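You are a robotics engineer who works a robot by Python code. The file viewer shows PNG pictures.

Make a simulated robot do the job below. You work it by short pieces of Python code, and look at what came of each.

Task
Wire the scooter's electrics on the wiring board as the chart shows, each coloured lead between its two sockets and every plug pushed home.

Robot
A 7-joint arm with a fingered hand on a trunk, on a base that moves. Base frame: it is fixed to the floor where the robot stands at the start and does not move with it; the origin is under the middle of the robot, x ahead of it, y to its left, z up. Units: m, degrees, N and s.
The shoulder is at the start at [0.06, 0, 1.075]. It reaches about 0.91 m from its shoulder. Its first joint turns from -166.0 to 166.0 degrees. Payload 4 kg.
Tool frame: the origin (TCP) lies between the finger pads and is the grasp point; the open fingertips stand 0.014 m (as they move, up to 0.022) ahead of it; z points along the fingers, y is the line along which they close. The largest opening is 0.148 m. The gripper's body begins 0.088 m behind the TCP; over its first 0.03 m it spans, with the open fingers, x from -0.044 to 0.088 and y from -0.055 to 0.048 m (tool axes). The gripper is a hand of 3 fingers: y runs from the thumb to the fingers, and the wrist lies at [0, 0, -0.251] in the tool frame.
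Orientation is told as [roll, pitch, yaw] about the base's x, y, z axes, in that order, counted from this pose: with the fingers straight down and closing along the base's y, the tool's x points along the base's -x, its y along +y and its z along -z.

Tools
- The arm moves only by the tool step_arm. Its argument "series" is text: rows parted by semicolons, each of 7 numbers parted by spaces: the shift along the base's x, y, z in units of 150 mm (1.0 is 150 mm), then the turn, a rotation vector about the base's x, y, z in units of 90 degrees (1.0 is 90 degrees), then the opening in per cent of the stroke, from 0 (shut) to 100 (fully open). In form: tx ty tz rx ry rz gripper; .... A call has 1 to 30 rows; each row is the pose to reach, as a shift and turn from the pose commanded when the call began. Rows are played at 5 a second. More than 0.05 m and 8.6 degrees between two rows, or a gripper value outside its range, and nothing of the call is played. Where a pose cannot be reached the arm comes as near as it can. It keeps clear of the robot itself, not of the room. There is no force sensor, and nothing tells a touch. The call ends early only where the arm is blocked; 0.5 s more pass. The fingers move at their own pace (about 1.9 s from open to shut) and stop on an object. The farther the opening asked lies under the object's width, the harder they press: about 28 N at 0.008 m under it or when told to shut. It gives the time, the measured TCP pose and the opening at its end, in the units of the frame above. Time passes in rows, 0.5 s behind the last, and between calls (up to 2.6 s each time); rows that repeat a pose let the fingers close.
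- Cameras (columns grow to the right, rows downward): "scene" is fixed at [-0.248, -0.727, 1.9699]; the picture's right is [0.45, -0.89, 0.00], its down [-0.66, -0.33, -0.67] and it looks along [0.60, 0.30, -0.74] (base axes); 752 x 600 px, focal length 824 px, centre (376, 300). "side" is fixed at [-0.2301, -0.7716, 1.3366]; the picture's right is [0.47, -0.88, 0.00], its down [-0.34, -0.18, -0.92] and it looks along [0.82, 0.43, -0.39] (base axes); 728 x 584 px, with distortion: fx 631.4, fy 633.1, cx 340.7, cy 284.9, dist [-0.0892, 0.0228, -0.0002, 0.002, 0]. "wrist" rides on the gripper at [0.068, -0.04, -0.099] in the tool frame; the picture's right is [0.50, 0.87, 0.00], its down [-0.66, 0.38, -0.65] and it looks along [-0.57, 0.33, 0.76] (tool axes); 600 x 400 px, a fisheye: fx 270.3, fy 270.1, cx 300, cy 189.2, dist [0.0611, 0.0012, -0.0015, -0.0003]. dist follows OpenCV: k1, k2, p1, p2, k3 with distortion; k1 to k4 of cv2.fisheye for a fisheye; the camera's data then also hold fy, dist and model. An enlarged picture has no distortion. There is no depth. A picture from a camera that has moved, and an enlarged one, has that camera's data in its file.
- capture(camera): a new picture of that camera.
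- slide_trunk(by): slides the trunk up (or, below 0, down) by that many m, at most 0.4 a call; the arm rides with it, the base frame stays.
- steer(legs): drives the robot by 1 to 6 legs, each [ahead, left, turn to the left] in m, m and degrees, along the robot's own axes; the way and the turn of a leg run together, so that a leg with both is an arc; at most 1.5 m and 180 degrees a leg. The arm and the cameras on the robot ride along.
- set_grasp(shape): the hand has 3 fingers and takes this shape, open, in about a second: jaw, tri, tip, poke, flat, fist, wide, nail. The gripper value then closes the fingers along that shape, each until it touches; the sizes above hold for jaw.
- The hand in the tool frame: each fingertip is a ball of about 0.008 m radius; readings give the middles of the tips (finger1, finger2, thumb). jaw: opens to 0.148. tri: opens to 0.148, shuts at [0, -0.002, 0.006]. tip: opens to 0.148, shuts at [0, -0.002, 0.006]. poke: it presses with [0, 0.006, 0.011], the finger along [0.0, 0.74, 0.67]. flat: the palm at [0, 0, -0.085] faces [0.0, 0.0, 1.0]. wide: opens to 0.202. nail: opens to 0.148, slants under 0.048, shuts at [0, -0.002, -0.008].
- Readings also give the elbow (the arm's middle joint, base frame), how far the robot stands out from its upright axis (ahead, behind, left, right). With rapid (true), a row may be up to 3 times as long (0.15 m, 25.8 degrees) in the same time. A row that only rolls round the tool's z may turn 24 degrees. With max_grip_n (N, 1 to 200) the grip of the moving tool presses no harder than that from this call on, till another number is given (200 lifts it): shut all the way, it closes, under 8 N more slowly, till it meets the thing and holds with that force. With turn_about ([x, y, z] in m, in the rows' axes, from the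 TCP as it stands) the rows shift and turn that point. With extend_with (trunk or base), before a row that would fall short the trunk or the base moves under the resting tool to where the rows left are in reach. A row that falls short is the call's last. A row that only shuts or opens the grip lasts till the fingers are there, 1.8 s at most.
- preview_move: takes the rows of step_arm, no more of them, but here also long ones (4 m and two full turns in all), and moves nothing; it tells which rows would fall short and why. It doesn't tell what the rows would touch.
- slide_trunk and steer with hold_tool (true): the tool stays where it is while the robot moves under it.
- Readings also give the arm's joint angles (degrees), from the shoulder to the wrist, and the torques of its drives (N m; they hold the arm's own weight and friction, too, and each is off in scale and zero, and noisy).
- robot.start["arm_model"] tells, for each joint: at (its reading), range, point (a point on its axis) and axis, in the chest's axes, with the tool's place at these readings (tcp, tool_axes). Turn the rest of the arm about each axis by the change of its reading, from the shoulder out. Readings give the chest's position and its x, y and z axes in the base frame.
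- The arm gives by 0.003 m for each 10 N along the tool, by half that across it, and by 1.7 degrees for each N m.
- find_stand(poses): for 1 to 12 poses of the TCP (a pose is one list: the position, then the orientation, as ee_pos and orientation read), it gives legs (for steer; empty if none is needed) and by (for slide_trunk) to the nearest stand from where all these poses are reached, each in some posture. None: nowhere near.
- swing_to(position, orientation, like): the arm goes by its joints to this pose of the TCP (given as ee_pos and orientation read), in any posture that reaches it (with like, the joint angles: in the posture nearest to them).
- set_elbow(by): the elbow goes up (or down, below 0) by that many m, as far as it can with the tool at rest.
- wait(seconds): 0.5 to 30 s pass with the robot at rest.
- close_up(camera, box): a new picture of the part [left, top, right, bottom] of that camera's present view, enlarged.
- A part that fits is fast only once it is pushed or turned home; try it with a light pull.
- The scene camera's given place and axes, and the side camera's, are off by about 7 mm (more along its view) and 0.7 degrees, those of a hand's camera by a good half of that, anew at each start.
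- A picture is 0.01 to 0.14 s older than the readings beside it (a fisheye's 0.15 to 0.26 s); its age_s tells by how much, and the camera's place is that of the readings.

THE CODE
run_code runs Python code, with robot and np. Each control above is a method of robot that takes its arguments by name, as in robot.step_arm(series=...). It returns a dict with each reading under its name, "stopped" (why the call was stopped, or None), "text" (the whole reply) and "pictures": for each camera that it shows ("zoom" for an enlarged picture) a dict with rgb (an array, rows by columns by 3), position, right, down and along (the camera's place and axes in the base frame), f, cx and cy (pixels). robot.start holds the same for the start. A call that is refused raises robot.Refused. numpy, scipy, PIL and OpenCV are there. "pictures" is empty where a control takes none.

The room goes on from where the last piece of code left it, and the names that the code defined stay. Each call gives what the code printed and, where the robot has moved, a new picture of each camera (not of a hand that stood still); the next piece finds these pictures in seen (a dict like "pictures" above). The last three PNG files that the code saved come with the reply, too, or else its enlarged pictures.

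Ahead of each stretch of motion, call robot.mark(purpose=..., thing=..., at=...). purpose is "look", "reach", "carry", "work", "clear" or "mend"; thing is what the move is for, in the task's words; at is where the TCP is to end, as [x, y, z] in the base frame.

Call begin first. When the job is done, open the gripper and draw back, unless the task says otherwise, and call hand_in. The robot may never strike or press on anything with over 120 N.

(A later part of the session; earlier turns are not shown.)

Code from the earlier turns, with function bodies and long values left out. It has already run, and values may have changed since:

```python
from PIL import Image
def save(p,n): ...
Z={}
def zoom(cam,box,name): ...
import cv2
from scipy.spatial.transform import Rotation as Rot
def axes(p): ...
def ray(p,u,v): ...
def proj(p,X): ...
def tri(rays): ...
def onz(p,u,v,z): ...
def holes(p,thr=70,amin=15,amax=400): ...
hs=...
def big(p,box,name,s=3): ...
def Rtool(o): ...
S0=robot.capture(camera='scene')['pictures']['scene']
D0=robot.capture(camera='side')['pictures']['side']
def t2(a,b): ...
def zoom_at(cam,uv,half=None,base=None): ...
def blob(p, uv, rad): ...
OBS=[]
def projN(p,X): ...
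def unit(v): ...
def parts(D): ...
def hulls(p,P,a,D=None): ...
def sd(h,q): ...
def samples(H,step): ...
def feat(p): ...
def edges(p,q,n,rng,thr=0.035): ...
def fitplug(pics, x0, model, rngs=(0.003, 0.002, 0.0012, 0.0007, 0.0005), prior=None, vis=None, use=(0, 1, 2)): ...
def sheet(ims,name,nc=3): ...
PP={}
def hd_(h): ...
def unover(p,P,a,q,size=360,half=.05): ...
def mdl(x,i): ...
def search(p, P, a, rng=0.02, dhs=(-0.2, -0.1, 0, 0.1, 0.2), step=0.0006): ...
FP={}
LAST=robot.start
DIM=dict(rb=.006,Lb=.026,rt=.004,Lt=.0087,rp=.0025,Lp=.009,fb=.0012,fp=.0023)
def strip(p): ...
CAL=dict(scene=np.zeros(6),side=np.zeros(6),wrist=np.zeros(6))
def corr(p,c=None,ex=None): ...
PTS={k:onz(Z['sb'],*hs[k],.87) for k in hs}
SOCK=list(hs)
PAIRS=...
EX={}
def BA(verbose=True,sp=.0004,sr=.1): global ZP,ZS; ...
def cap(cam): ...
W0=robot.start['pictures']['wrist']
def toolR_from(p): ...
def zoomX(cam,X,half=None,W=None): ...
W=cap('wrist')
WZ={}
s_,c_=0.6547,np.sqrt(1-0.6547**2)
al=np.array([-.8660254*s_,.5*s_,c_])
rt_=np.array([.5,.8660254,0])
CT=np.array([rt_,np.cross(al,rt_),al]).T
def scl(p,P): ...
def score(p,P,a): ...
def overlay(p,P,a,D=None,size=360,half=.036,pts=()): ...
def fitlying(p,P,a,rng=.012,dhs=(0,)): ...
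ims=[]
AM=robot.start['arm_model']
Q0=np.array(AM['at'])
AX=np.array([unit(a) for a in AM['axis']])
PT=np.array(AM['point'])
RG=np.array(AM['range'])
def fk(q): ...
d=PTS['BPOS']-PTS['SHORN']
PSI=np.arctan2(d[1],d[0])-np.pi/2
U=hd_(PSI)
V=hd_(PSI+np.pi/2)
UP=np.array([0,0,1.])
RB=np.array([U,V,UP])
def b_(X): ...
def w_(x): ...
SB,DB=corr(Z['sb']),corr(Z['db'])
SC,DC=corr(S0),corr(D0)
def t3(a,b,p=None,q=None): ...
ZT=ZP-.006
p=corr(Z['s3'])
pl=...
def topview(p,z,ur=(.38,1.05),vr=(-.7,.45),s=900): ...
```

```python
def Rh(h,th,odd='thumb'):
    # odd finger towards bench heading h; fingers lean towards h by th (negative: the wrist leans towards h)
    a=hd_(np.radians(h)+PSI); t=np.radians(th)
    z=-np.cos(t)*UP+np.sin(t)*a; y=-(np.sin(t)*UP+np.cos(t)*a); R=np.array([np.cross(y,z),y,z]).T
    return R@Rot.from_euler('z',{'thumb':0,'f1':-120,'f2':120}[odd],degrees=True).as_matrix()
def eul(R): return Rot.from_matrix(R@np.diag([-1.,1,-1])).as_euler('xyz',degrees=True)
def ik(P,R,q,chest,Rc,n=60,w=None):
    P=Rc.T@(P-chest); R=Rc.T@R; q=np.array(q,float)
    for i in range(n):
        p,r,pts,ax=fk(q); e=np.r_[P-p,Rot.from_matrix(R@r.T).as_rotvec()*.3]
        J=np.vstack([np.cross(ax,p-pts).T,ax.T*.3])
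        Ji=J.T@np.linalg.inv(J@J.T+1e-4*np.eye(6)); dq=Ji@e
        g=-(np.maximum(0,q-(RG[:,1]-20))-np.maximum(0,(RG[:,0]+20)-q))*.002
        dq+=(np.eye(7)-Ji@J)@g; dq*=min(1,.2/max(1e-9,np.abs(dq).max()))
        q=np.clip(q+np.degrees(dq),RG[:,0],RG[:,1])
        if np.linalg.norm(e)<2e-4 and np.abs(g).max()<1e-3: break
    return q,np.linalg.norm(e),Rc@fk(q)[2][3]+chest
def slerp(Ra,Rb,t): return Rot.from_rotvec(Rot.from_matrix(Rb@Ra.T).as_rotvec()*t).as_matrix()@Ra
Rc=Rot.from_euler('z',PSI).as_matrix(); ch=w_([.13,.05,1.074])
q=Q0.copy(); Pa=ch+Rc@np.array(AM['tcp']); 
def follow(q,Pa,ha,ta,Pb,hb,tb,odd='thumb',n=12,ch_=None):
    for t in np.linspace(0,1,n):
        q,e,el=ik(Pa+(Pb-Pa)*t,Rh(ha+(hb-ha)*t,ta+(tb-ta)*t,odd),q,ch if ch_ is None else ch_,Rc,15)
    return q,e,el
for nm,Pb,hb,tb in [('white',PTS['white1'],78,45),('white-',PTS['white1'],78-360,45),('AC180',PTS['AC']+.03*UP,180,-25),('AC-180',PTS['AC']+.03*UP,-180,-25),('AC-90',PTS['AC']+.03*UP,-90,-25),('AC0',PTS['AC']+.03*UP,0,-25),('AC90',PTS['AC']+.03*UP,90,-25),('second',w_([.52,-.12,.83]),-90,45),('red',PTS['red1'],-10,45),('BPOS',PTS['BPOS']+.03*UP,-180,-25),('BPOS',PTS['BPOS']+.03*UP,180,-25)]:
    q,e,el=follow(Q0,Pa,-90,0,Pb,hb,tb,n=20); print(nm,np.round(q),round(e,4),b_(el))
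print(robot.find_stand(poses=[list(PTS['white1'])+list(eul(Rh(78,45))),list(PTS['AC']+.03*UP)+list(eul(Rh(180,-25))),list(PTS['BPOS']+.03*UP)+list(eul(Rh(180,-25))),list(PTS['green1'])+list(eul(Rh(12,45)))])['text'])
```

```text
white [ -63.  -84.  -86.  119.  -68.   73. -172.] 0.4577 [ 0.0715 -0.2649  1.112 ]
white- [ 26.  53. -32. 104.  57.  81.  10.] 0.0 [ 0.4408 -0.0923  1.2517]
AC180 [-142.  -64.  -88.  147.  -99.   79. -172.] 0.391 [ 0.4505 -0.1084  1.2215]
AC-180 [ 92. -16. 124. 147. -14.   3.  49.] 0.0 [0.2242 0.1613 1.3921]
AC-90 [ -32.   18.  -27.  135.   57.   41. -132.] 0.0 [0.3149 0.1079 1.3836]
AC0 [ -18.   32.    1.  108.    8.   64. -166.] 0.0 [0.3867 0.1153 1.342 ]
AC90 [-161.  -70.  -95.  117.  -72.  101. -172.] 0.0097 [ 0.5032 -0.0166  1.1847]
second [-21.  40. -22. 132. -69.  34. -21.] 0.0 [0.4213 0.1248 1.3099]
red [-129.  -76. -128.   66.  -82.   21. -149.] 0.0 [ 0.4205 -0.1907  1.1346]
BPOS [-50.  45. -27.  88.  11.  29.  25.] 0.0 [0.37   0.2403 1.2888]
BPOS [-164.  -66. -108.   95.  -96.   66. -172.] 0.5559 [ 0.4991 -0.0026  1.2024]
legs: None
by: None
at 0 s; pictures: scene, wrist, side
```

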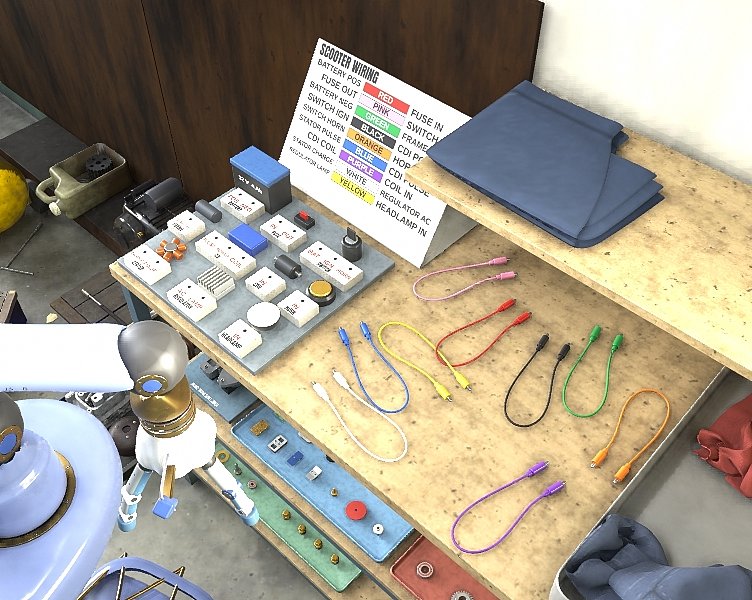

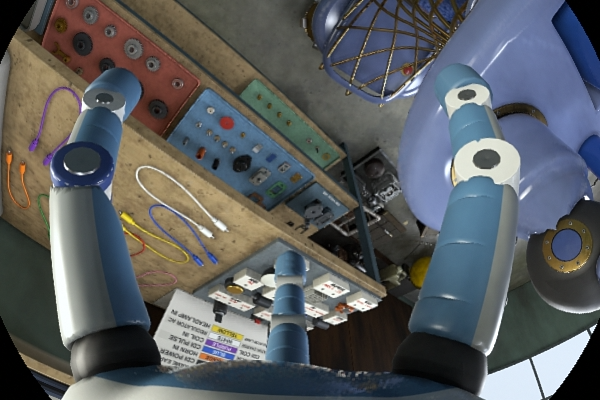

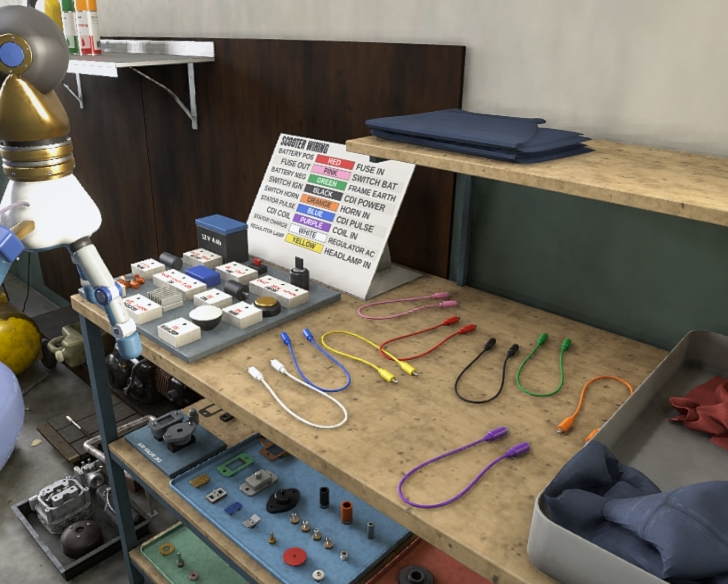

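```python
def upd(r):
    global LAST
    LAST=r
    if r.get('stopped'): print('STOPPED',r['stopped'])
    return r
def show(r=None):
    r=r or LAST
    print('t',r['time_s'],'tcp(b)',b_(r['ee_pos']),'ori',r['orientation'],'open',r['opening'],'q',r['joint angles'],'elbow',b_(r['elbow']),'chest',b_(r['chest position']))
    print('tips',np.array(r['fingertips']).ravel()*1000,'tau',r['joint torques'])
robot.mark(purpose='reach',thing='white lead',at=[float(x) for x in PTS['white2']])
r=upd(robot.steer(legs=[[0.10,0,-16]])); print(r['text'])
```

```text
time_s: 1.5
ee_pos: [0.1357, -0.3275, 1.0691]
orientation: [0.1, 0.0, -16.0]
opening: 0.1479
shape: jaw
fingertips: [[0.0708, 0.041, 0.0067], [-0.0707, 0.0413, 0.0057], [-0.0004, -0.0827, 0.0062]]
joint angles: [-2.5, -27.0, -62.5, 121.7, -24.9, 73.2, -139.5]
joint torques: [-0.01, 4.33, 3.37, -4.77, 0.0, 0.01, -0.04]
elbow: [0.0171, -0.0287, 1.3801]
trunk travel left (down, up): [-0.51, 0.08]
robot x, y, heading: [0.0996, -0.0145, -16.1]
stands out: [0.261, 0.349, 0.331, 0.382]
chest position: [0.1006, -0.0134, 1.0744]
chest axes: [[0.9613, -0.2754, -0.0002], [0.2754, 0.9613, -0.0001], [0.0003, 0.0, 1.0]]
at 2 s; pictures: scene, wrist, side
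```

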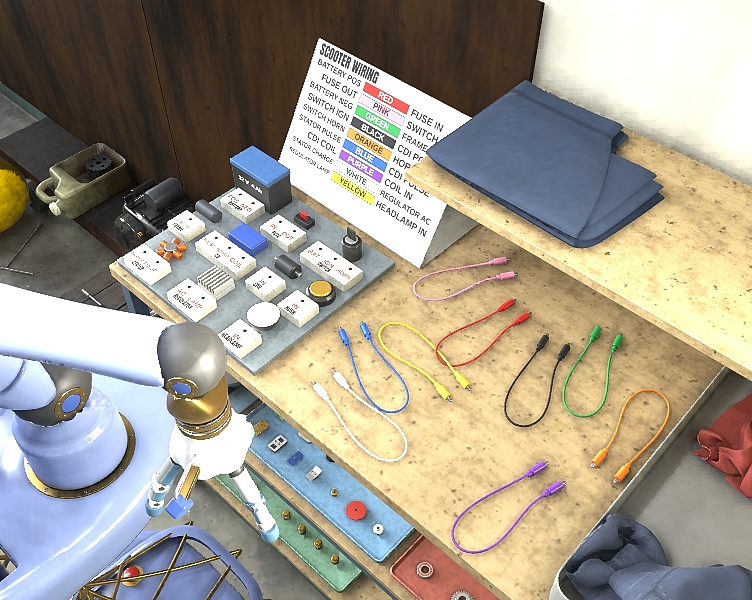

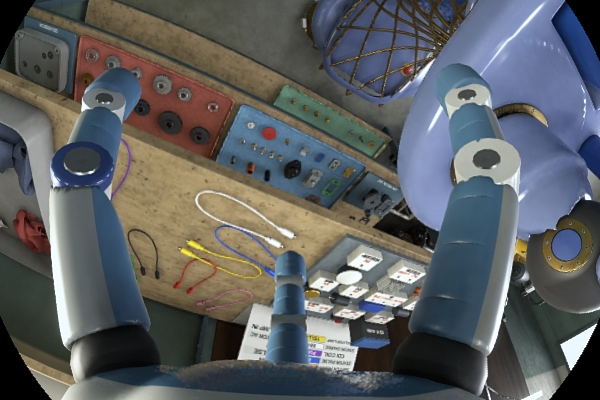

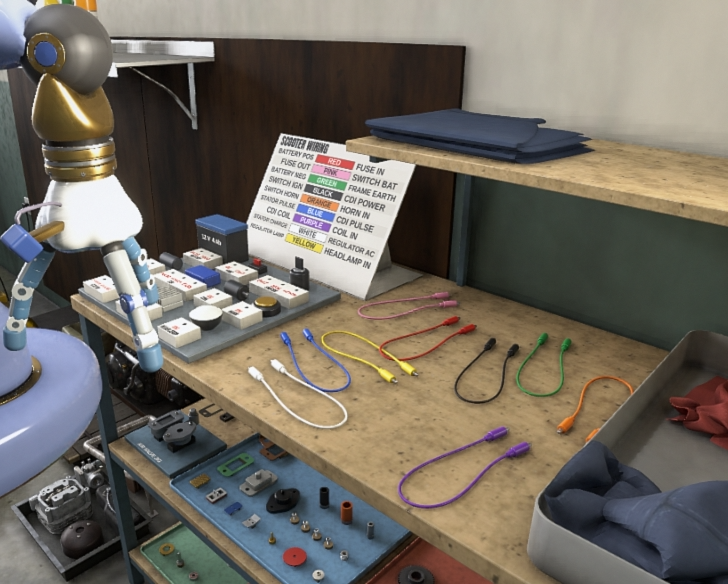

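```python
LYING={k:FP[k][0][1] for k in FP}   # plugs still lying where they were
FREE=set(SOCK); STOP=[0]
def inview(W,X,m=25):
    d=unit(X-W['position'])@W['along']; q=projN(W,X)[0]
    return d>0.45 and m<q[0]<600-m and m<q[1]<400-m
def wrist_obs(socks=None,plugs=None,gate=.004,W=None,name='w.png'):
    STOP[0]+=1; W=W or cap('wrist'); ims=[]
    for k in (socks if socks is not None else [s for s in SOCK if s in FREE]):
        X=PTS[k]
        if not inview(W,X): continue
        d=np.linalg.norm(X-W['position']); p=zoomX('wrist',X,W=W); sc=scl(p,X); uv=projN(p,X)[0]
        b=blob(p,uv,min(.0105*sc,120))
        if b is None: print(k,'-',end='; '); continue
        e=np.linalg.norm(b[0]-uv)/sc; ok=e<gate and b[2]>.93 and .0055<b[1][1]/sc<.0105
        print(k,round(e*1000,1),'ok' if ok else 'NO',end='; ')
        if ok: OBS.append(dict(cam='wrist',p=strip(p),uv=b[0],id=k,sig=max(.6,.0001*sc),stop=STOP[0]))
    for k in (plugs if plugs is not None else list(LYING)):
        X=PTS[k]; a=LYING[k]
        if not inview(W,X): continue
        p=zoomX('wrist',X,W=W,half=max(50,.04*270/np.linalg.norm(X-W['position'])))
        try: P,a1,m,n=fitlying(p,X+a*.013,a,gate)
        except Exception as ex: print(k,'fail',end='; '); continue
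        e=np.linalg.norm(P-a1*.013-X); ok=m<.22 and n>85 and a1@a>np.cos(np.radians(1.5))
        print(k,round(e*1000,1),round(m,2),n,'ok' if ok else 'NO',end='; '); ims.append(overlay(p,P,a1,size=240))
        if ok: OBS.append(dict(cam='wrist',p=strip(p),uv=projN(p,P-a1*.013)[0],id=k,sig=max(.7,.00015*scl(p,X)),stop=STOP[0]))
    print()
    if ims: sheet(ims,name,5)
wrist_obs(socks=['HEADIN','AC','LAMP','CHARGE','SPULSE','EARTH','CPULSE','COILIN','CCOIL'],plugs=['white1','white2','yellow1','yellow2','red1','red2','black1','black2','pink1'])
BA()
CP=np.array(LAST['ee_pos']); CR=toolR_from(cap('wrist')['raw']); CG=100.
def rows_for(poses):
    return ';'.join(' '.join('%.5f'%v for v in np.r_[(P-CP)/.15,Rot.from_matrix(R@CR.T).as_rotvec()/(np.pi/2),g]) for P,R,g in poses)
def ease(t): return t*t*(3-2*t)
def curve(f,vmax=.04,wmax=7.5,nmin=2,ez=ease):
    # f(t)->(P,R,g); picks as few rows as keep to the speed limits
    for n in range(nmin,200):
        ps=[f(ez(t)) for t in np.linspace(0,1,n+1)]
        if all(np.linalg.norm(a[0]-b[0])<=vmax and np.degrees(Rot.from_matrix(a[1]@b[1].T).magnitude())<=wmax for a,b in zip(ps,ps[1:])): return ps[1:]
def ease2(t): return .5*t+.5*ease(t)
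def bez(Ps,t):
    Ps=[np.array(p,float) for p in Ps]
    while len(Ps)>1: Ps=[a+(b-a)*t for a,b in zip(Ps,Ps[1:])]
    return Ps[0]
def play(poses,**kw):
    global CP,CR,CG
    for i in range(0,len(poses),30):
        ch=poses[i:i+30]; r=upd(robot.step_arm(series=rows_for(ch),**kw)); CP,CR,CG=ch[-1]
        if r.get('stopped'): print(r['text']); return r
    return r
ODDR={'thumb':0,'f1':-120,'f2':120}
def Gof(R,odd): return R@Rot.from_euler('z',-ODDR[odd],degrees=True).as_matrix()
a=LYING['white2']; h=np.degrees(np.arctan2(a[1],a[0])-PSI)
R1=Rh(h,45,'f1'); P1=PTS['white2']+UP*.06-a*.02
Pa,Ra=CP.copy(),CR.copy()
ps=curve(lambda t:(bez([Pa,Pa+.6*(P1-Pa)*[1,1,0],P1+UP*.08,P1],t),slerp(Ra,R1,t),100+(16-100)*min(1,t*1.5)),ez=ease2)
print(len(ps)); print(robot.preview_move(series=rows_for(ps))['text'])
def predict(ps):
    q=np.array(LAST['joint angles']); ch=np.array(LAST['chest position']); Rc=np.array(LAST['chest axes']).T
    for i,(P,R,g) in enumerate(ps):
        q,e,el=ik(P,R,q,ch,Rc,15)
        if i%4==3 or i==len(ps)-1: print(i,np.round(q),round(e,3),b_(el))
predict(ps)
```

```text
HEADIN 3.0 ok; AC 3.3 ok; LAMP 3.3 ok; CHARGE -; SPULSE -; EARTH 4.7 NO; CPULSE 4.5 NO; COILIN 3.6 ok; CCOIL 3.8 ok; white1 4.1 0.16 113 ok; white2 4.3 0.17 116 ok; yellow1 4.1 0.01 144 ok; yellow2 4.8 0.03 142 ok; red1 7.4 0.01 98 ok; red2 7.3 0.01 97 ok; black1 6.8 0.01 97 ok; black2 6.4 0.01 100 ok; pink1 9.0 0.01 126 ok; 
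scene [11.6937  4.2403 -6.3531] [-0.0827 -0.0745 -0.0063] sd [3.1797 2.809  3.586 ] rms 0.264137340969882
side [-10.1454  -7.2235   6.2681] [-0.4199 -0.0912 -0.4173] sd [2.4521 2.551  2.4017] rms 0.31624490585257736
wrist [-0.5357  3.1812 -0.0409] [-0.4498  0.02   -0.0829] sd [2.2152 1.9376 2.5424] rms 0.3529536655031092
ZS 0.8596366906763147 ZP 0.8273490261140432 sd AC [3.0769 3.1913 3.0811]
0 [-0.1328  0.1069 -0.0815] [ 0.0136  0.0845 -0.0127]
1 [ 0.1229 -0.0878  0.082 ] [ 0.0122 -0.0891  0.0219]
16
every row is in reach
fingertips at the last pose, as now bent (base frame): [[0.519, -0.246, 0.941], [0.541, -0.356, 0.855], [0.415, -0.29, 0.854]]
3 [ -20.    1.  -78.  115.    4.   74. -136.] 0.0 [ 0.186 -0.014  1.411]
7 [  -4.   33.  -65.  103.   38.   88. -128.] 0.0 [ 0.3607 -0.0041  1.347 ]
11 [   5.   49.  -55.   96.   57.   95. -111.] 0.0 [ 0.425  -0.0363  1.2797]
15 [  11.   56.  -49.   96.   67.   96. -103.] 0.0 [ 0.4433 -0.0665  1.242 ]
at 2 s; pictures: scene, wrist, side, w.png
```

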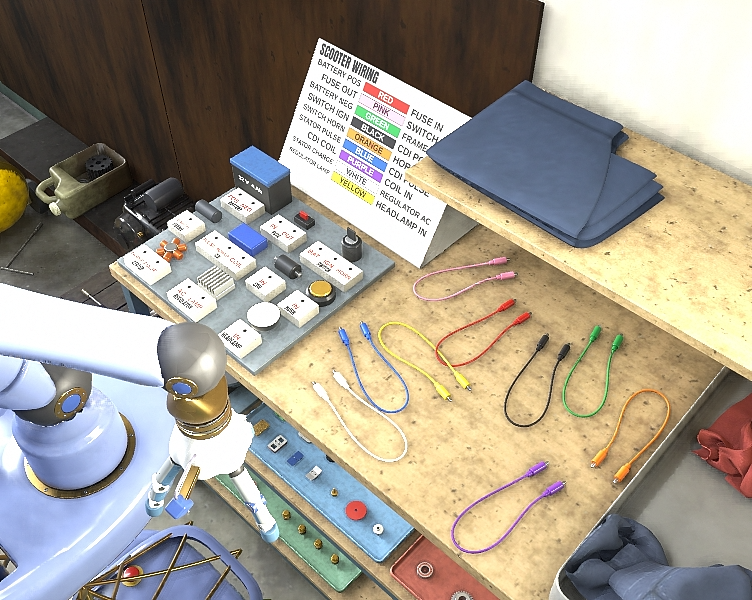

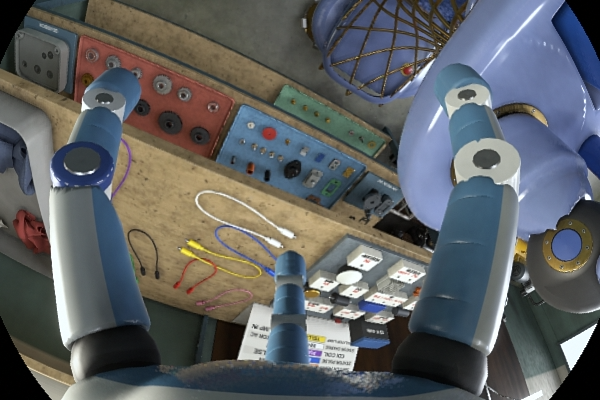

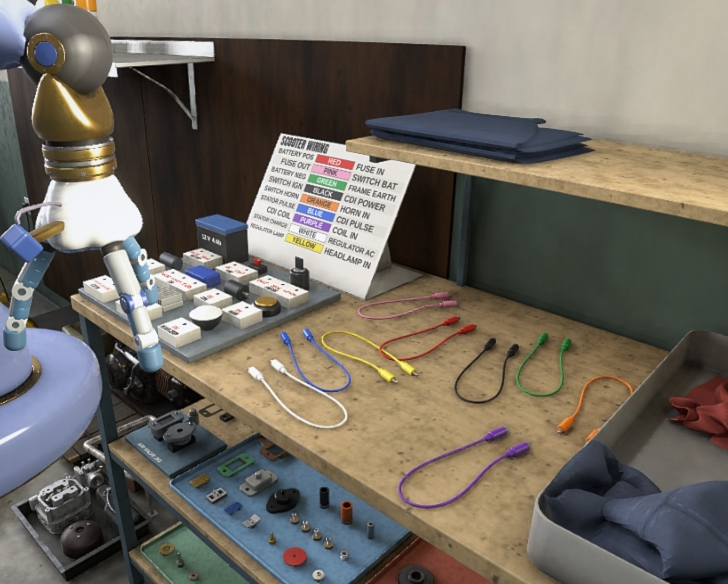

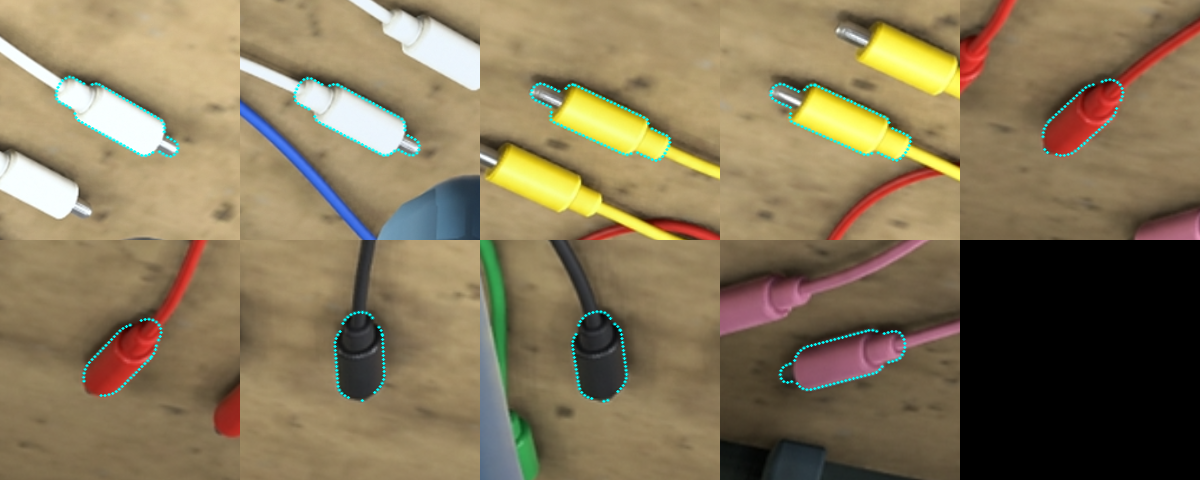

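```python
a=LYING['white1']; h=np.degrees(np.arctan2(a[1],a[0])-PSI)
R1=Rh(h,45,'f1'); P1=PTS['white1']+UP*.055-a*.02
Pa,Ra=CP.copy(),CR.copy()
ps=curve(lambda t:(bez([Pa,Pa+.6*(P1-Pa)*[1,1,0],P1+UP*.08,P1],t),slerp(Ra,R1,t),100+(17-100)*min(1,t*1.6)),ez=ease2)
robot.mark(purpose='reach',thing='white lead plug',at=[float(x) for x in PTS['white1']])
r=play(ps); show(); print(np.array(r['ee_pos'])-CP, np.degrees(Rot.from_matrix(Rtool(r['orientation'])@CR.T).as_rotvec()))
```

```text
t 4.8 tcp(b) [ 0.5117 -0.1448  0.8825] ori [26.7, 37.7, -78.6] open 0.0248 q [11.4, 52.3, -47.7, 105.3, 63.3, 91.4, -108.8] elbow [ 0.4314 -0.067   1.261 ] chest [0.0999 0.0148 1.0745]
tips [ 16.6   8.9   4.9 -17.5  10.1   5.5  -0.4 -19.4   6.2] tau [-0.36, -21.59, -4.95, -2.83, 0.18, 0.78, -0.06]
[-0.0018  0.003   0.0001] [-0.0392 -0.1166  0.169 ]
at 5 s; pictures: scene, wrist, side
```

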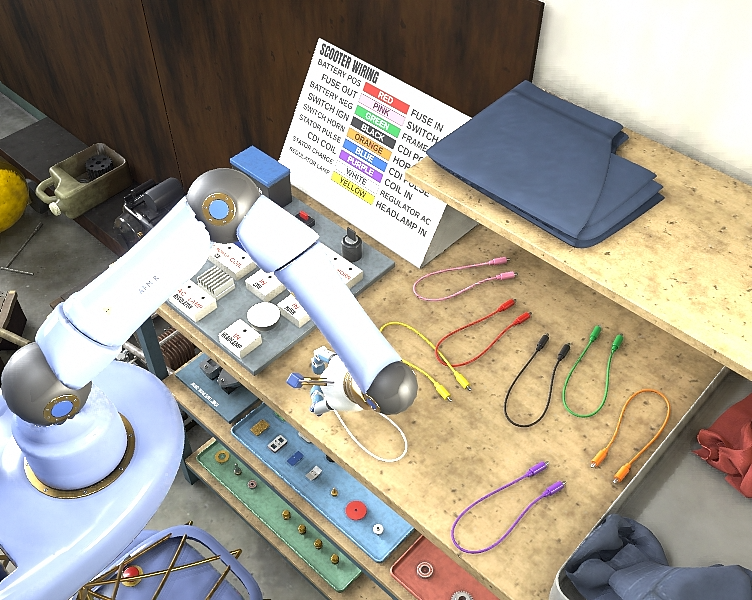

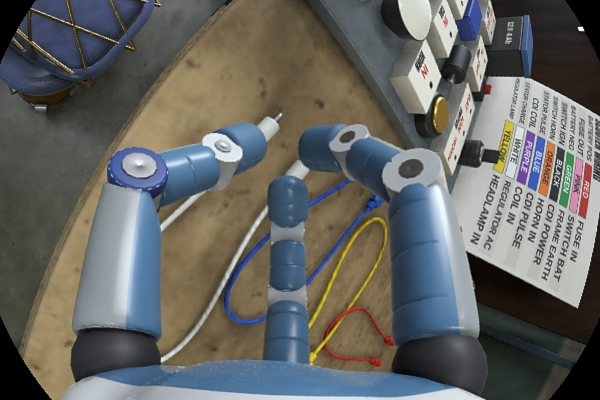

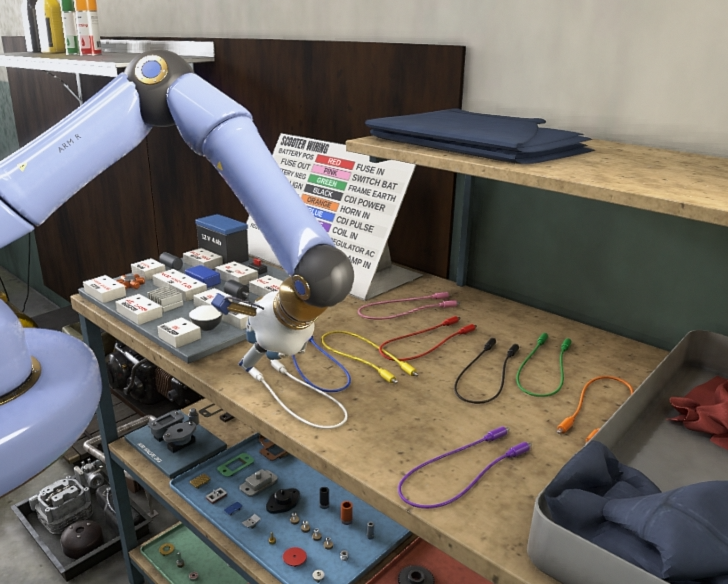

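```python
W=cap('wrist')
wrist_obs(socks=['HORNIN','COILIN','SHORN','SIGN','SBAT','CCOIL'],plugs=['red1','red2','yellow2'],gate=.008,W=W)
BA()
W=corr(W)
p=zoom_at('wrist',(290,165),half=110); p['Rt']=W['Rt']; pw=corr(p)
im=p['rgb'].copy()
def toolpose(W): 
    R=W['Rt']; return W['raw']['position']-R@np.array([.068,-.0398,-.0998]),R
TP,TR=toolpose(W); print(TP,LAST['ee_pos'])
for t in LAST['fingertips']:
    X=TP+TR@np.array(t); q=projN(pw,X)[0]; cv2.circle(im,tuple(np.round(q).astype(int)),int(.008*scl(pw,X)),(255,255,0),1)
Image.fromarray(cv2.resize(im,None,fx=2,fy=2,interpolation=cv2.INTER_CUBIC)).save('a.png')
p=zoomX('side',TP); save(p,'b.png')
```

```text
HORNIN 5.1 ok; COILIN 5.3 ok; SHORN 4.4 ok; SIGN 4.5 ok; SBAT 4.5 ok; red1 9.2 0.18 89 ok; red2 9.5 0.18 94 ok; yellow2 8.9 0.03 42 NO; 
scene [12.049   6.2097 -9.1232] [ 0.0401 -0.0774  0.0384] sd [2.8041 2.2368 3.0365] rms 0.2695645216914766
side [-9.642  -2.99    6.1016] [-0.3673 -0.0968 -0.3765] sd [1.6561 1.5929 2.0172] rms 0.3251504621234994
wrist [ 1.0985  5.9511 -1.2132] [-0.463   0.0253 -0.1427] sd [1.2486 0.9539 2.0038] rms 0.330295767801677
ZS 0.8618129408399597 ZP 0.8296461674104696 sd AC [1.9914 1.1492 2.0701]
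0 [-0.0699  0.129  -0.0325] [ 0.0506  0.0592 -0.023 ]
1 [-0.1174 -0.1135  0.1774] [ 0.0379 -0.0771 -0.0068]
2 [ 0.1719 -0.0361 -0.1255] [-0.0174  0.015   0.0696]
[ 0.4512 -0.2802  0.882 ] [0.4522, -0.2799, 0.8825]
at 5 s; pictures: w.png, a.png, b.png
```

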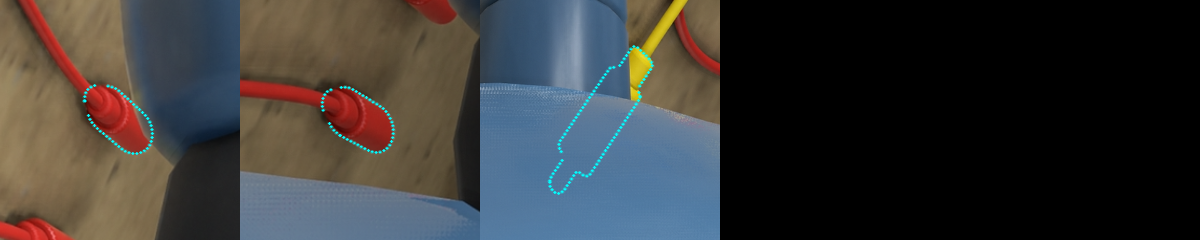

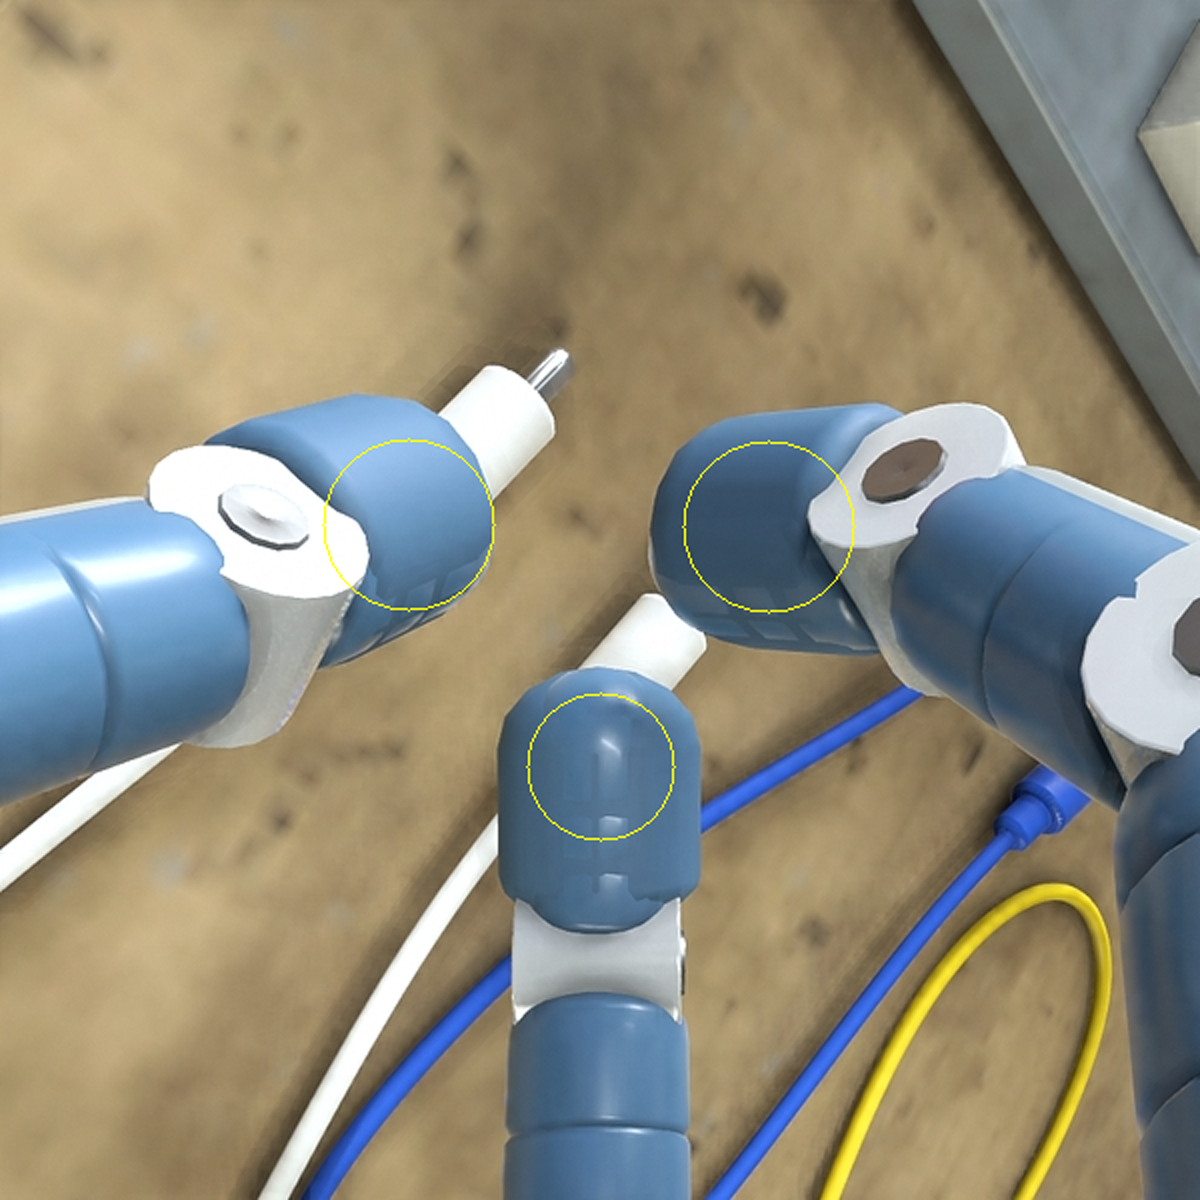

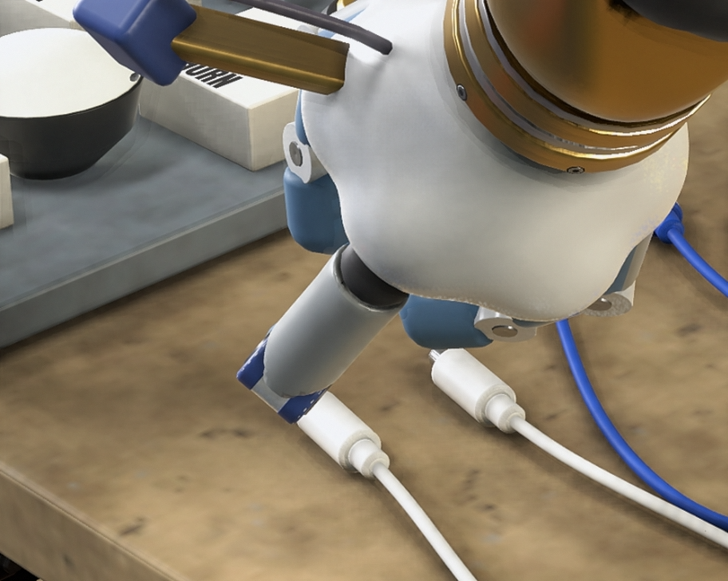

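```python
Z['h2']['cam']='side'; Z['h1']['cam']='scene'; W0['cam']='wrist'; W0['Rt']=toolR_from(W0)
T0P,T0R=np.array(robot.start['ee_pos']),W0['Rt']
for nm,a_,b2,c2 in [('PIP',(186,100),(346,273),(81,160)),('DIP',(285,309),(425,375),(104,98))]:
    X,e=tri([ray(corr(Z['h2']),*a_),ray(corr(Z['h1']),*b2),ray(corr(W0),*c2)]); print(nm,T0R.T@(X-T0P)*1000,np.round(e,4))
def infinger(p,uv,az,off,TP,TR):
    o,d=ray(p,*uv); o=TR.T@(o-TP); d=TR.T@d; er=hd_(np.radians(az)); et=hd_(np.radians(az+90))
    X=o+d*(off-o@et)/(d@et); return np.round([X@er*1000,X[2]*1000],1)
TP=np.array(LAST['ee_pos']); TPw=toolpose(W)[0]
for w in (.010,.0115):
    print(w,'open thumb',[infinger(corr(W0),q,-90,w,T0P,T0R) for q in [(81.5,160),(104,98)]],'f1',[infinger(corr(W0),q,30,-w,T0P,T0R) for q in [(487,159),(467,94)]])
    print(w,'now thumb',[infinger(W,(137.5,165),-90,w,TPw,TR),infinger(pw,(131.5,258),-90,w,TPw,TR)],'f1',[infinger(W,(409,168),30,-w,TPw,TR),infinger(pw,(451.5,235),30,-w,TPw,TR)])
p=zoom_at('wrist',(245,146),half=50); save(p,'a.png')
p=zoom_at('wrist',(290,190),half=50); save(p,'b.png')
p=zoom_at('wrist',(330,146),half=50); save(p,'c.png')
```

```text
PIP [ 12.7731 -66.8473 -52.0972] [0.0003 0.0002 0.0001]
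DIP [ 11.1694 -79.1997 -19.9742] [0.0004 0.0002 0.0003]
0.01 open thumb [array([ 68.3, -49.8]), array([ 80.2, -18.8])] f1 [array([ 68.5, -50.6]), array([ 80. , -18.7])]
0.01 now thumb [array([ 53.7, -42.8]), array([ 31.9, -16.9])] f1 [array([ 48.5, -41.6]), array([ 33.7, -12.1])]
0.0115 open thumb [array([ 67.5, -51.1]), array([ 79. , -20.9])] f1 [array([ 67.8, -52. ]), array([ 78.9, -21. ])]
0.0115 now thumb [array([ 53.2, -44.3]), array([ 31.9, -19. ])] f1 [array([ 48.3, -43.3]), array([ 33.9, -14.6])]
at 5 s; pictures: a.png, b.png, c.png
```

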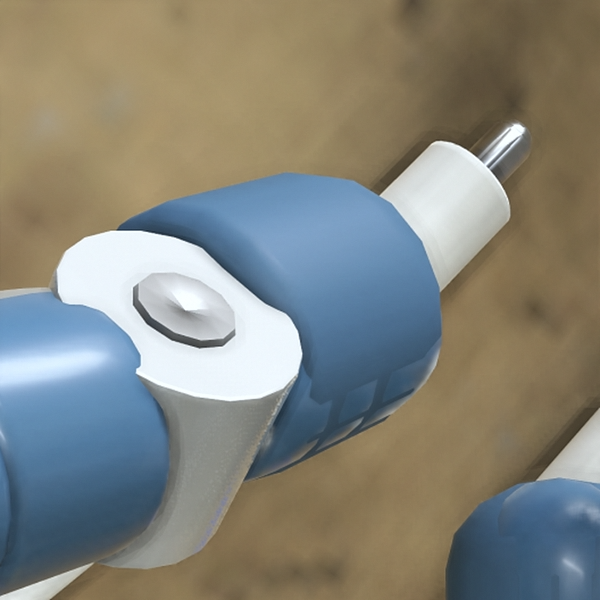

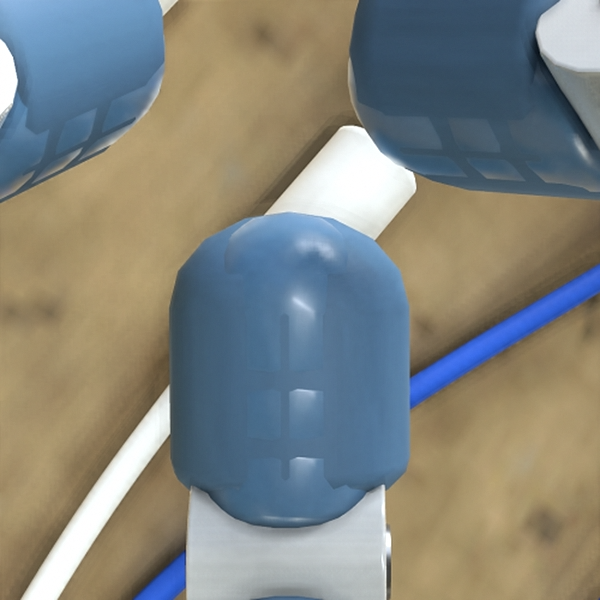

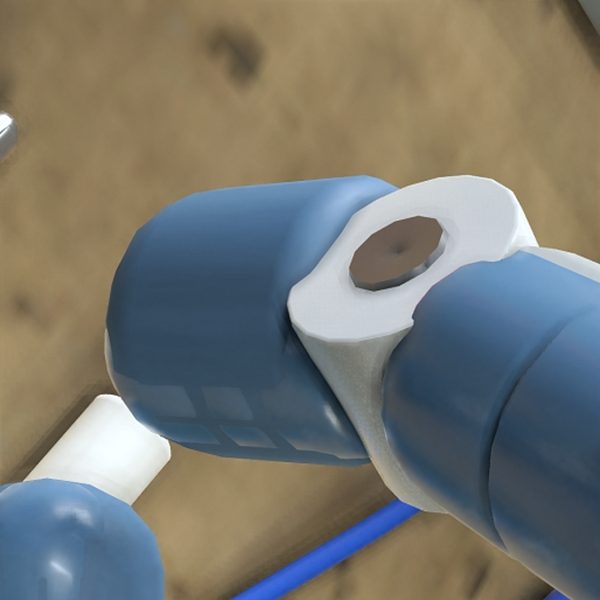

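```python
AZ=[30,150,-90]
def handcaps(TP,TR,tips,pad=0.):
    out=[]
    for az,t in zip(AZ,tips):
        t=np.array(t); er=hd_(np.radians(az)); r=t@er
        dip=er*(.033+.75*(r-.0195))+UP*-.017; pip=er*(.051+.27*(r-.0195))+UP*-.044; b=er*.040+UP*-.092
        out+=[(t,dip,.0108+pad),(dip,pip,.0125+pad),(pip,b,.0135+pad)]
    out+=[(np.array([0,0,-.135]),np.array([0,0,-.14]),.052+pad),(np.array([0,0,-.14]),np.array([0,0,-.251]),.04+pad),(np.array([.068,-.04,-.11]),np.array([.03,-.02,-.13]),0.016)]
    return [(TP+TR@a,TP+TR@b,r) for a,b,r in out]
def raysN(p,q):
    d=np.c_[(q[:,0]-p['cx'])/p['f'],(q[:,1]-p['cy'])/p['f'],np.ones(len(q))]@axes(p); return d/np.linalg.norm(d,axis=1)[:,None]
def mkvis(caps,axis=None):
    def vis(p,q,P):
        o=p['position']; d=raysN(p,q); ok=np.ones(len(q),bool)
        if axis is None: dep=(P-o)@d.T
        else:
            w=P-o; b=d@axis; dep=(d@w-b*(axis@w))/(1-b*b)
        for A,B,r in (caps[:-1] if p['cam']=='wrist' else caps):
            C=A+np.linspace(0,1,12)[:,None]*(B-A)-o; t=d@C.T; ds=np.sqrt(np.maximum(0,(C*C).sum(1)[None]-t*t))
            ok&=~((ds<r)&(t<dep[:,None]+.002)&(t>0)).any(1)
        return ok
    return vis
caps=handcaps(TPw,TR,LAST['fingertips'],.001)
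STOP0=STOP[0]; ims=[]
for k,uv in (('white1',(245,146)),('white2',(290,180))):
    p=zoom_at('wrist',uv,half=60); p['Rt']=W['Rt']; p=corr(p); a=LYING[k]; P=PTS[k]+a*.013
    x,m,n,E=fitplug([p],P[:2],lambda x,i:(np.r_[x[:2],P[2]],a,DIM),rngs=(.003,.002,.001,.0005),vis=mkvis(caps))
    print(k,(x-P[:2])*1000,m,n); P=np.r_[x,P[2]]; ims.append(overlay(p,P,a,size=500)); WZ[k]=(p,P)
sheet(ims,'a.png',2)
```

```text
white1 [0.1637 0.5829] 0.0834338007341559 42
white2 [-0.0555  0.7005] 0.05091016642947399 28
at 5 s; pictures: a.png
```

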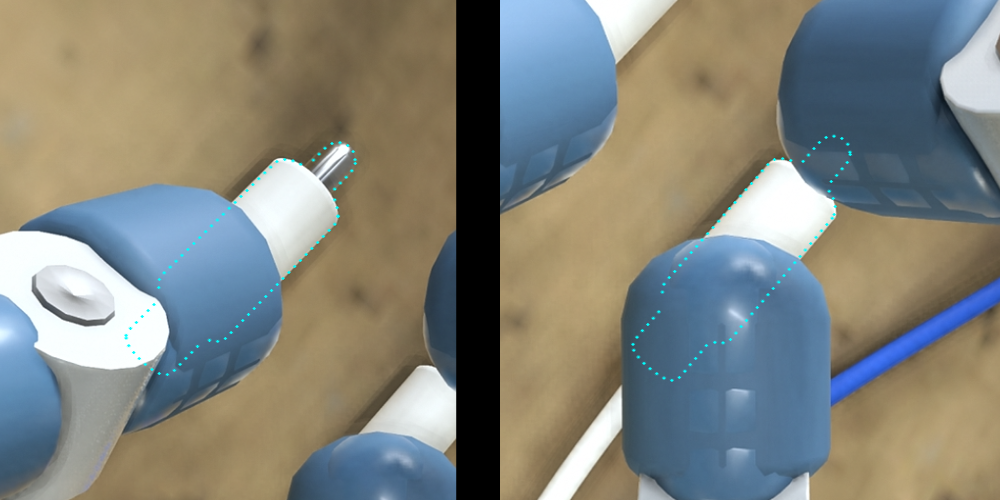

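```python
for k in ('white1','white2'):
    p,P=WZ[k]; OBS.append(dict(cam='wrist',p=strip(p),uv=projN(p,P-LYING[k]*.013)[0],id=k,sig=1.5,stop=STOP[0]))
BA()
for rr in (robot.start,LAST):
    w=rr['pictures']['wrist']; R=toolR_from(w); print(R.T@(w['position']-np.array(rr['ee_pos'])),w['position'],eul(R),rr['orientation'])
print(W['raw']['position'],eul(W['Rt']),seen['wrist']['position'])
w=cap('wrist'); print(w['raw']['position'],eul(w['Rt']))
def fkw(r):
    p,R,_,_=fk(np.array(r['joint angles'])); Rc=np.array(r['chest axes']).T; return Rc@p+r['chest position'],eul(Rc@R)
print(fkw(LAST),CP,eul(CR))
```

```text
scene [12.7736  6.8244 -7.7239] [ 0.0255 -0.0294  0.0002] sd [2.361  1.9959 2.8575] rms 0.2670463945527953
side [-9.6952 -2.7173  6.6031] [-0.3687 -0.0751 -0.4128] sd [1.5683 1.52   1.9789] rms 0.3251274212803857
wrist [ 0.7988  6.5217 -1.5454] [-0.4346  0.0513 -0.1123] sd [1.2165 0.8422 1.9634] rms 0.39919315691272583
ZS 0.8616929258511805 ZP 0.829435434634038 sd AC [1.9225 1.109  2.0652]
0 [-0.0057  0.1043 -0.0708] [ 0.0701  0.0576 -0.0339]
1 [-0.1619 -0.0594  0.1635] [ 0.0504 -0.0825 -0.0211]
2 [ 0.1479 -0.0712 -0.0854] [-0.0246  0.0288  0.1094]
[ 0.068  -0.0396 -0.0999] [ 0.0506 -0.3311  1.1687] [-0.0389  0.0116  0.0381] [-0.1, 0.0, 0.0]
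Traceback (most recent call last):
  File "code22", line 6, in <module>
    w=rr['pictures']['wrist']; R=toolR_from(w); print(R.T@(w['position']-np.array(rr['ee_pos'])),w['position'],eul(R),rr['orientation'])
      ~~~~~~~~~~~~~~^^^^^^^^^
KeyError: 'wrist'
at 5 s; pictures: none, as the robot has not moved
```

```python
print(W['raw']['position'],eul(W['Rt']),seen.get('wrist',{}).get('position'))
w=cap('wrist'); print(w['raw']['position'],eul(w['Rt']), w['raw']['position']-w['Rt']@np.array([.068,-.04,-.099]))
def fkw(r):
    p,R,_,_=fk(np.array(r['joint angles'])); Rc=np.array(r['chest axes']).T; return Rc@p+r['chest position'],eul(Rc@R)
print(fkw(LAST),CP,eul(CR),LAST['ee_pos'])
print(LAST['text'])
```

```text
[ 0.3704 -0.2863  0.9799] [ 26.7332  37.7393 -78.4817] [ 0.3704 -0.2863  0.9799]
[ 0.3704 -0.2863  0.9799] [ 26.7332  37.7393 -78.4817] [ 0.4512 -0.2807  0.8826]
(array([ 0.4515, -0.2805,  0.8817]), array([ 26.5685,  37.6465, -78.6662])) [ 0.454  -0.2829  0.8824] [ 26.5651  37.7612 -78.8516] [0.4522, -0.2799, 0.8825]
time_s: 4.8
ee_pos: [0.4522, -0.2799, 0.8825]
orientation: [26.7, 37.7, -78.6]
opening: 0.0248
shape: jaw
fingertips: [[0.0166, 0.0089, 0.0049], [-0.0175, 0.0101, 0.0055], [-0.0004, -0.0194, 0.0062]]
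joint angles: [11.4, 52.3, -47.7, 105.3, 63.3, 91.4, -108.8]
joint torques: [-0.36, -21.59, -4.95, -2.83, 0.18, 0.78, -0.06]
elbow: [0.3964, -0.183, 1.261]
joints allow a turn about the tool's z of: [280.0, -70.0]
trunk travel left (down, up): [-0.51, 0.08]
robot x, y, heading: [0.0992, -0.0143, -16.0]
stands out: [0.461, 0.349, 0.331, 0.389]
chest position: [0.1001, -0.0132, 1.0745]
chest axes: [[0.9615, -0.2747, -0.0001], [0.2747, 0.9615, -0.0001], [0.0001, 0.0001, 1.0]]
at 5 s; pictures: none, as the robot has not moved
```

```python
CAMOFF=np.array([.0682,-.0396,-.0993])
def meas():
    w=cap('wrist'); R=w['Rt']; P=(np.array(LAST['ee_pos'])+w['raw']['position']-R@CAMOFF)/2
    R=slerp(R,Rtool(LAST['orientation']),.5); return P,R,w
def sync(k=.35,verbose=True):
    global CP,CR
    P,R,w=meas(); dr=Rot.from_matrix(R@CR.T).as_rotvec()
    if verbose: print('err mm',np.round(b_(P-CP)*1000,1),'deg',np.round(np.degrees(b_(dr)),2))
    CP=CP+k*(P-CP); CR=Rot.from_rotvec(dr*k).as_matrix()@CR; return w
sync(1.0)
ZT=ZP-.006
MG=np.array([0,.0083,.0055])
def pickpose(P,a,th,odd,s=-.019,hgt=.0085,turn=0):
    h=np.degrees(np.arctan2(a[1],a[0])-PSI)+turn; R=Rh(h,th,odd); M=P+a*s+UP*(hgt-.006)
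    return M-Gof(R,odd)@MG,R
a=LYING['white1']; Pw=PTS['white1']+a*.013
P1,R1=pickpose(Pw,a,45,'f1',hgt=.0145)
Pa,Ra=CP.copy(),CR.copy()
ps=curve(lambda t:(bez([Pa,P1+UP*.02,P1],t),slerp(Ra,R1,t),17),vmax=.018)
play(ps); show(); W=sync(0.2)
p=zoom_at('wrist',(290,165),half=90); p['Rt']=W['Rt']; p=corr(p); pw=p
caps=handcaps(CP,CR,LAST['fingertips'],.001)
x,m,n,E=fitplug([p],Pw[:2],lambda x,i:(np.r_[x[:2],Pw[2]],a,DIM),rngs=(.003,.002,.001,.0005),vis=mkvis(caps))
print((x-Pw[:2])*1000,m,n); Pn=np.r_[x,Pw[2]]
Image.fromarray(overlay(p,Pn,a,size=800,half=.045)).save('a.png')
save(zoomX('side',Pw),'b.png')
```

```text
err mm [-3.   1.9 -0.1] deg [ 0.02 -0.13  0.22]
t 6.0 tcp(b) [ 0.5179 -0.1297  0.8466] ori [26.8, 37.8, -79.0] open 0.0253 q [10.4, 55.7, -45.4, 106.9, 67.4, 88.3, -110.9] elbow [ 0.4483 -0.0645  1.245 ] chest [0.1014 0.014  1.0744]
tips [ 17.7  10.1   5.7 -18.5  10.3   5.2   0.  -20.9   6.1] tau [-0.5, -21.96, -4.76, -2.5, 0.11, 0.77, -0.02]
err mm [ 1.9 -1.1  0.1] deg [ 0.04 -0.14 -0.23]
[ 0.9811 -0.0185] 0.10190186095081291 80
at 6 s; pictures: scene, wrist, side, a.png, b.png
```

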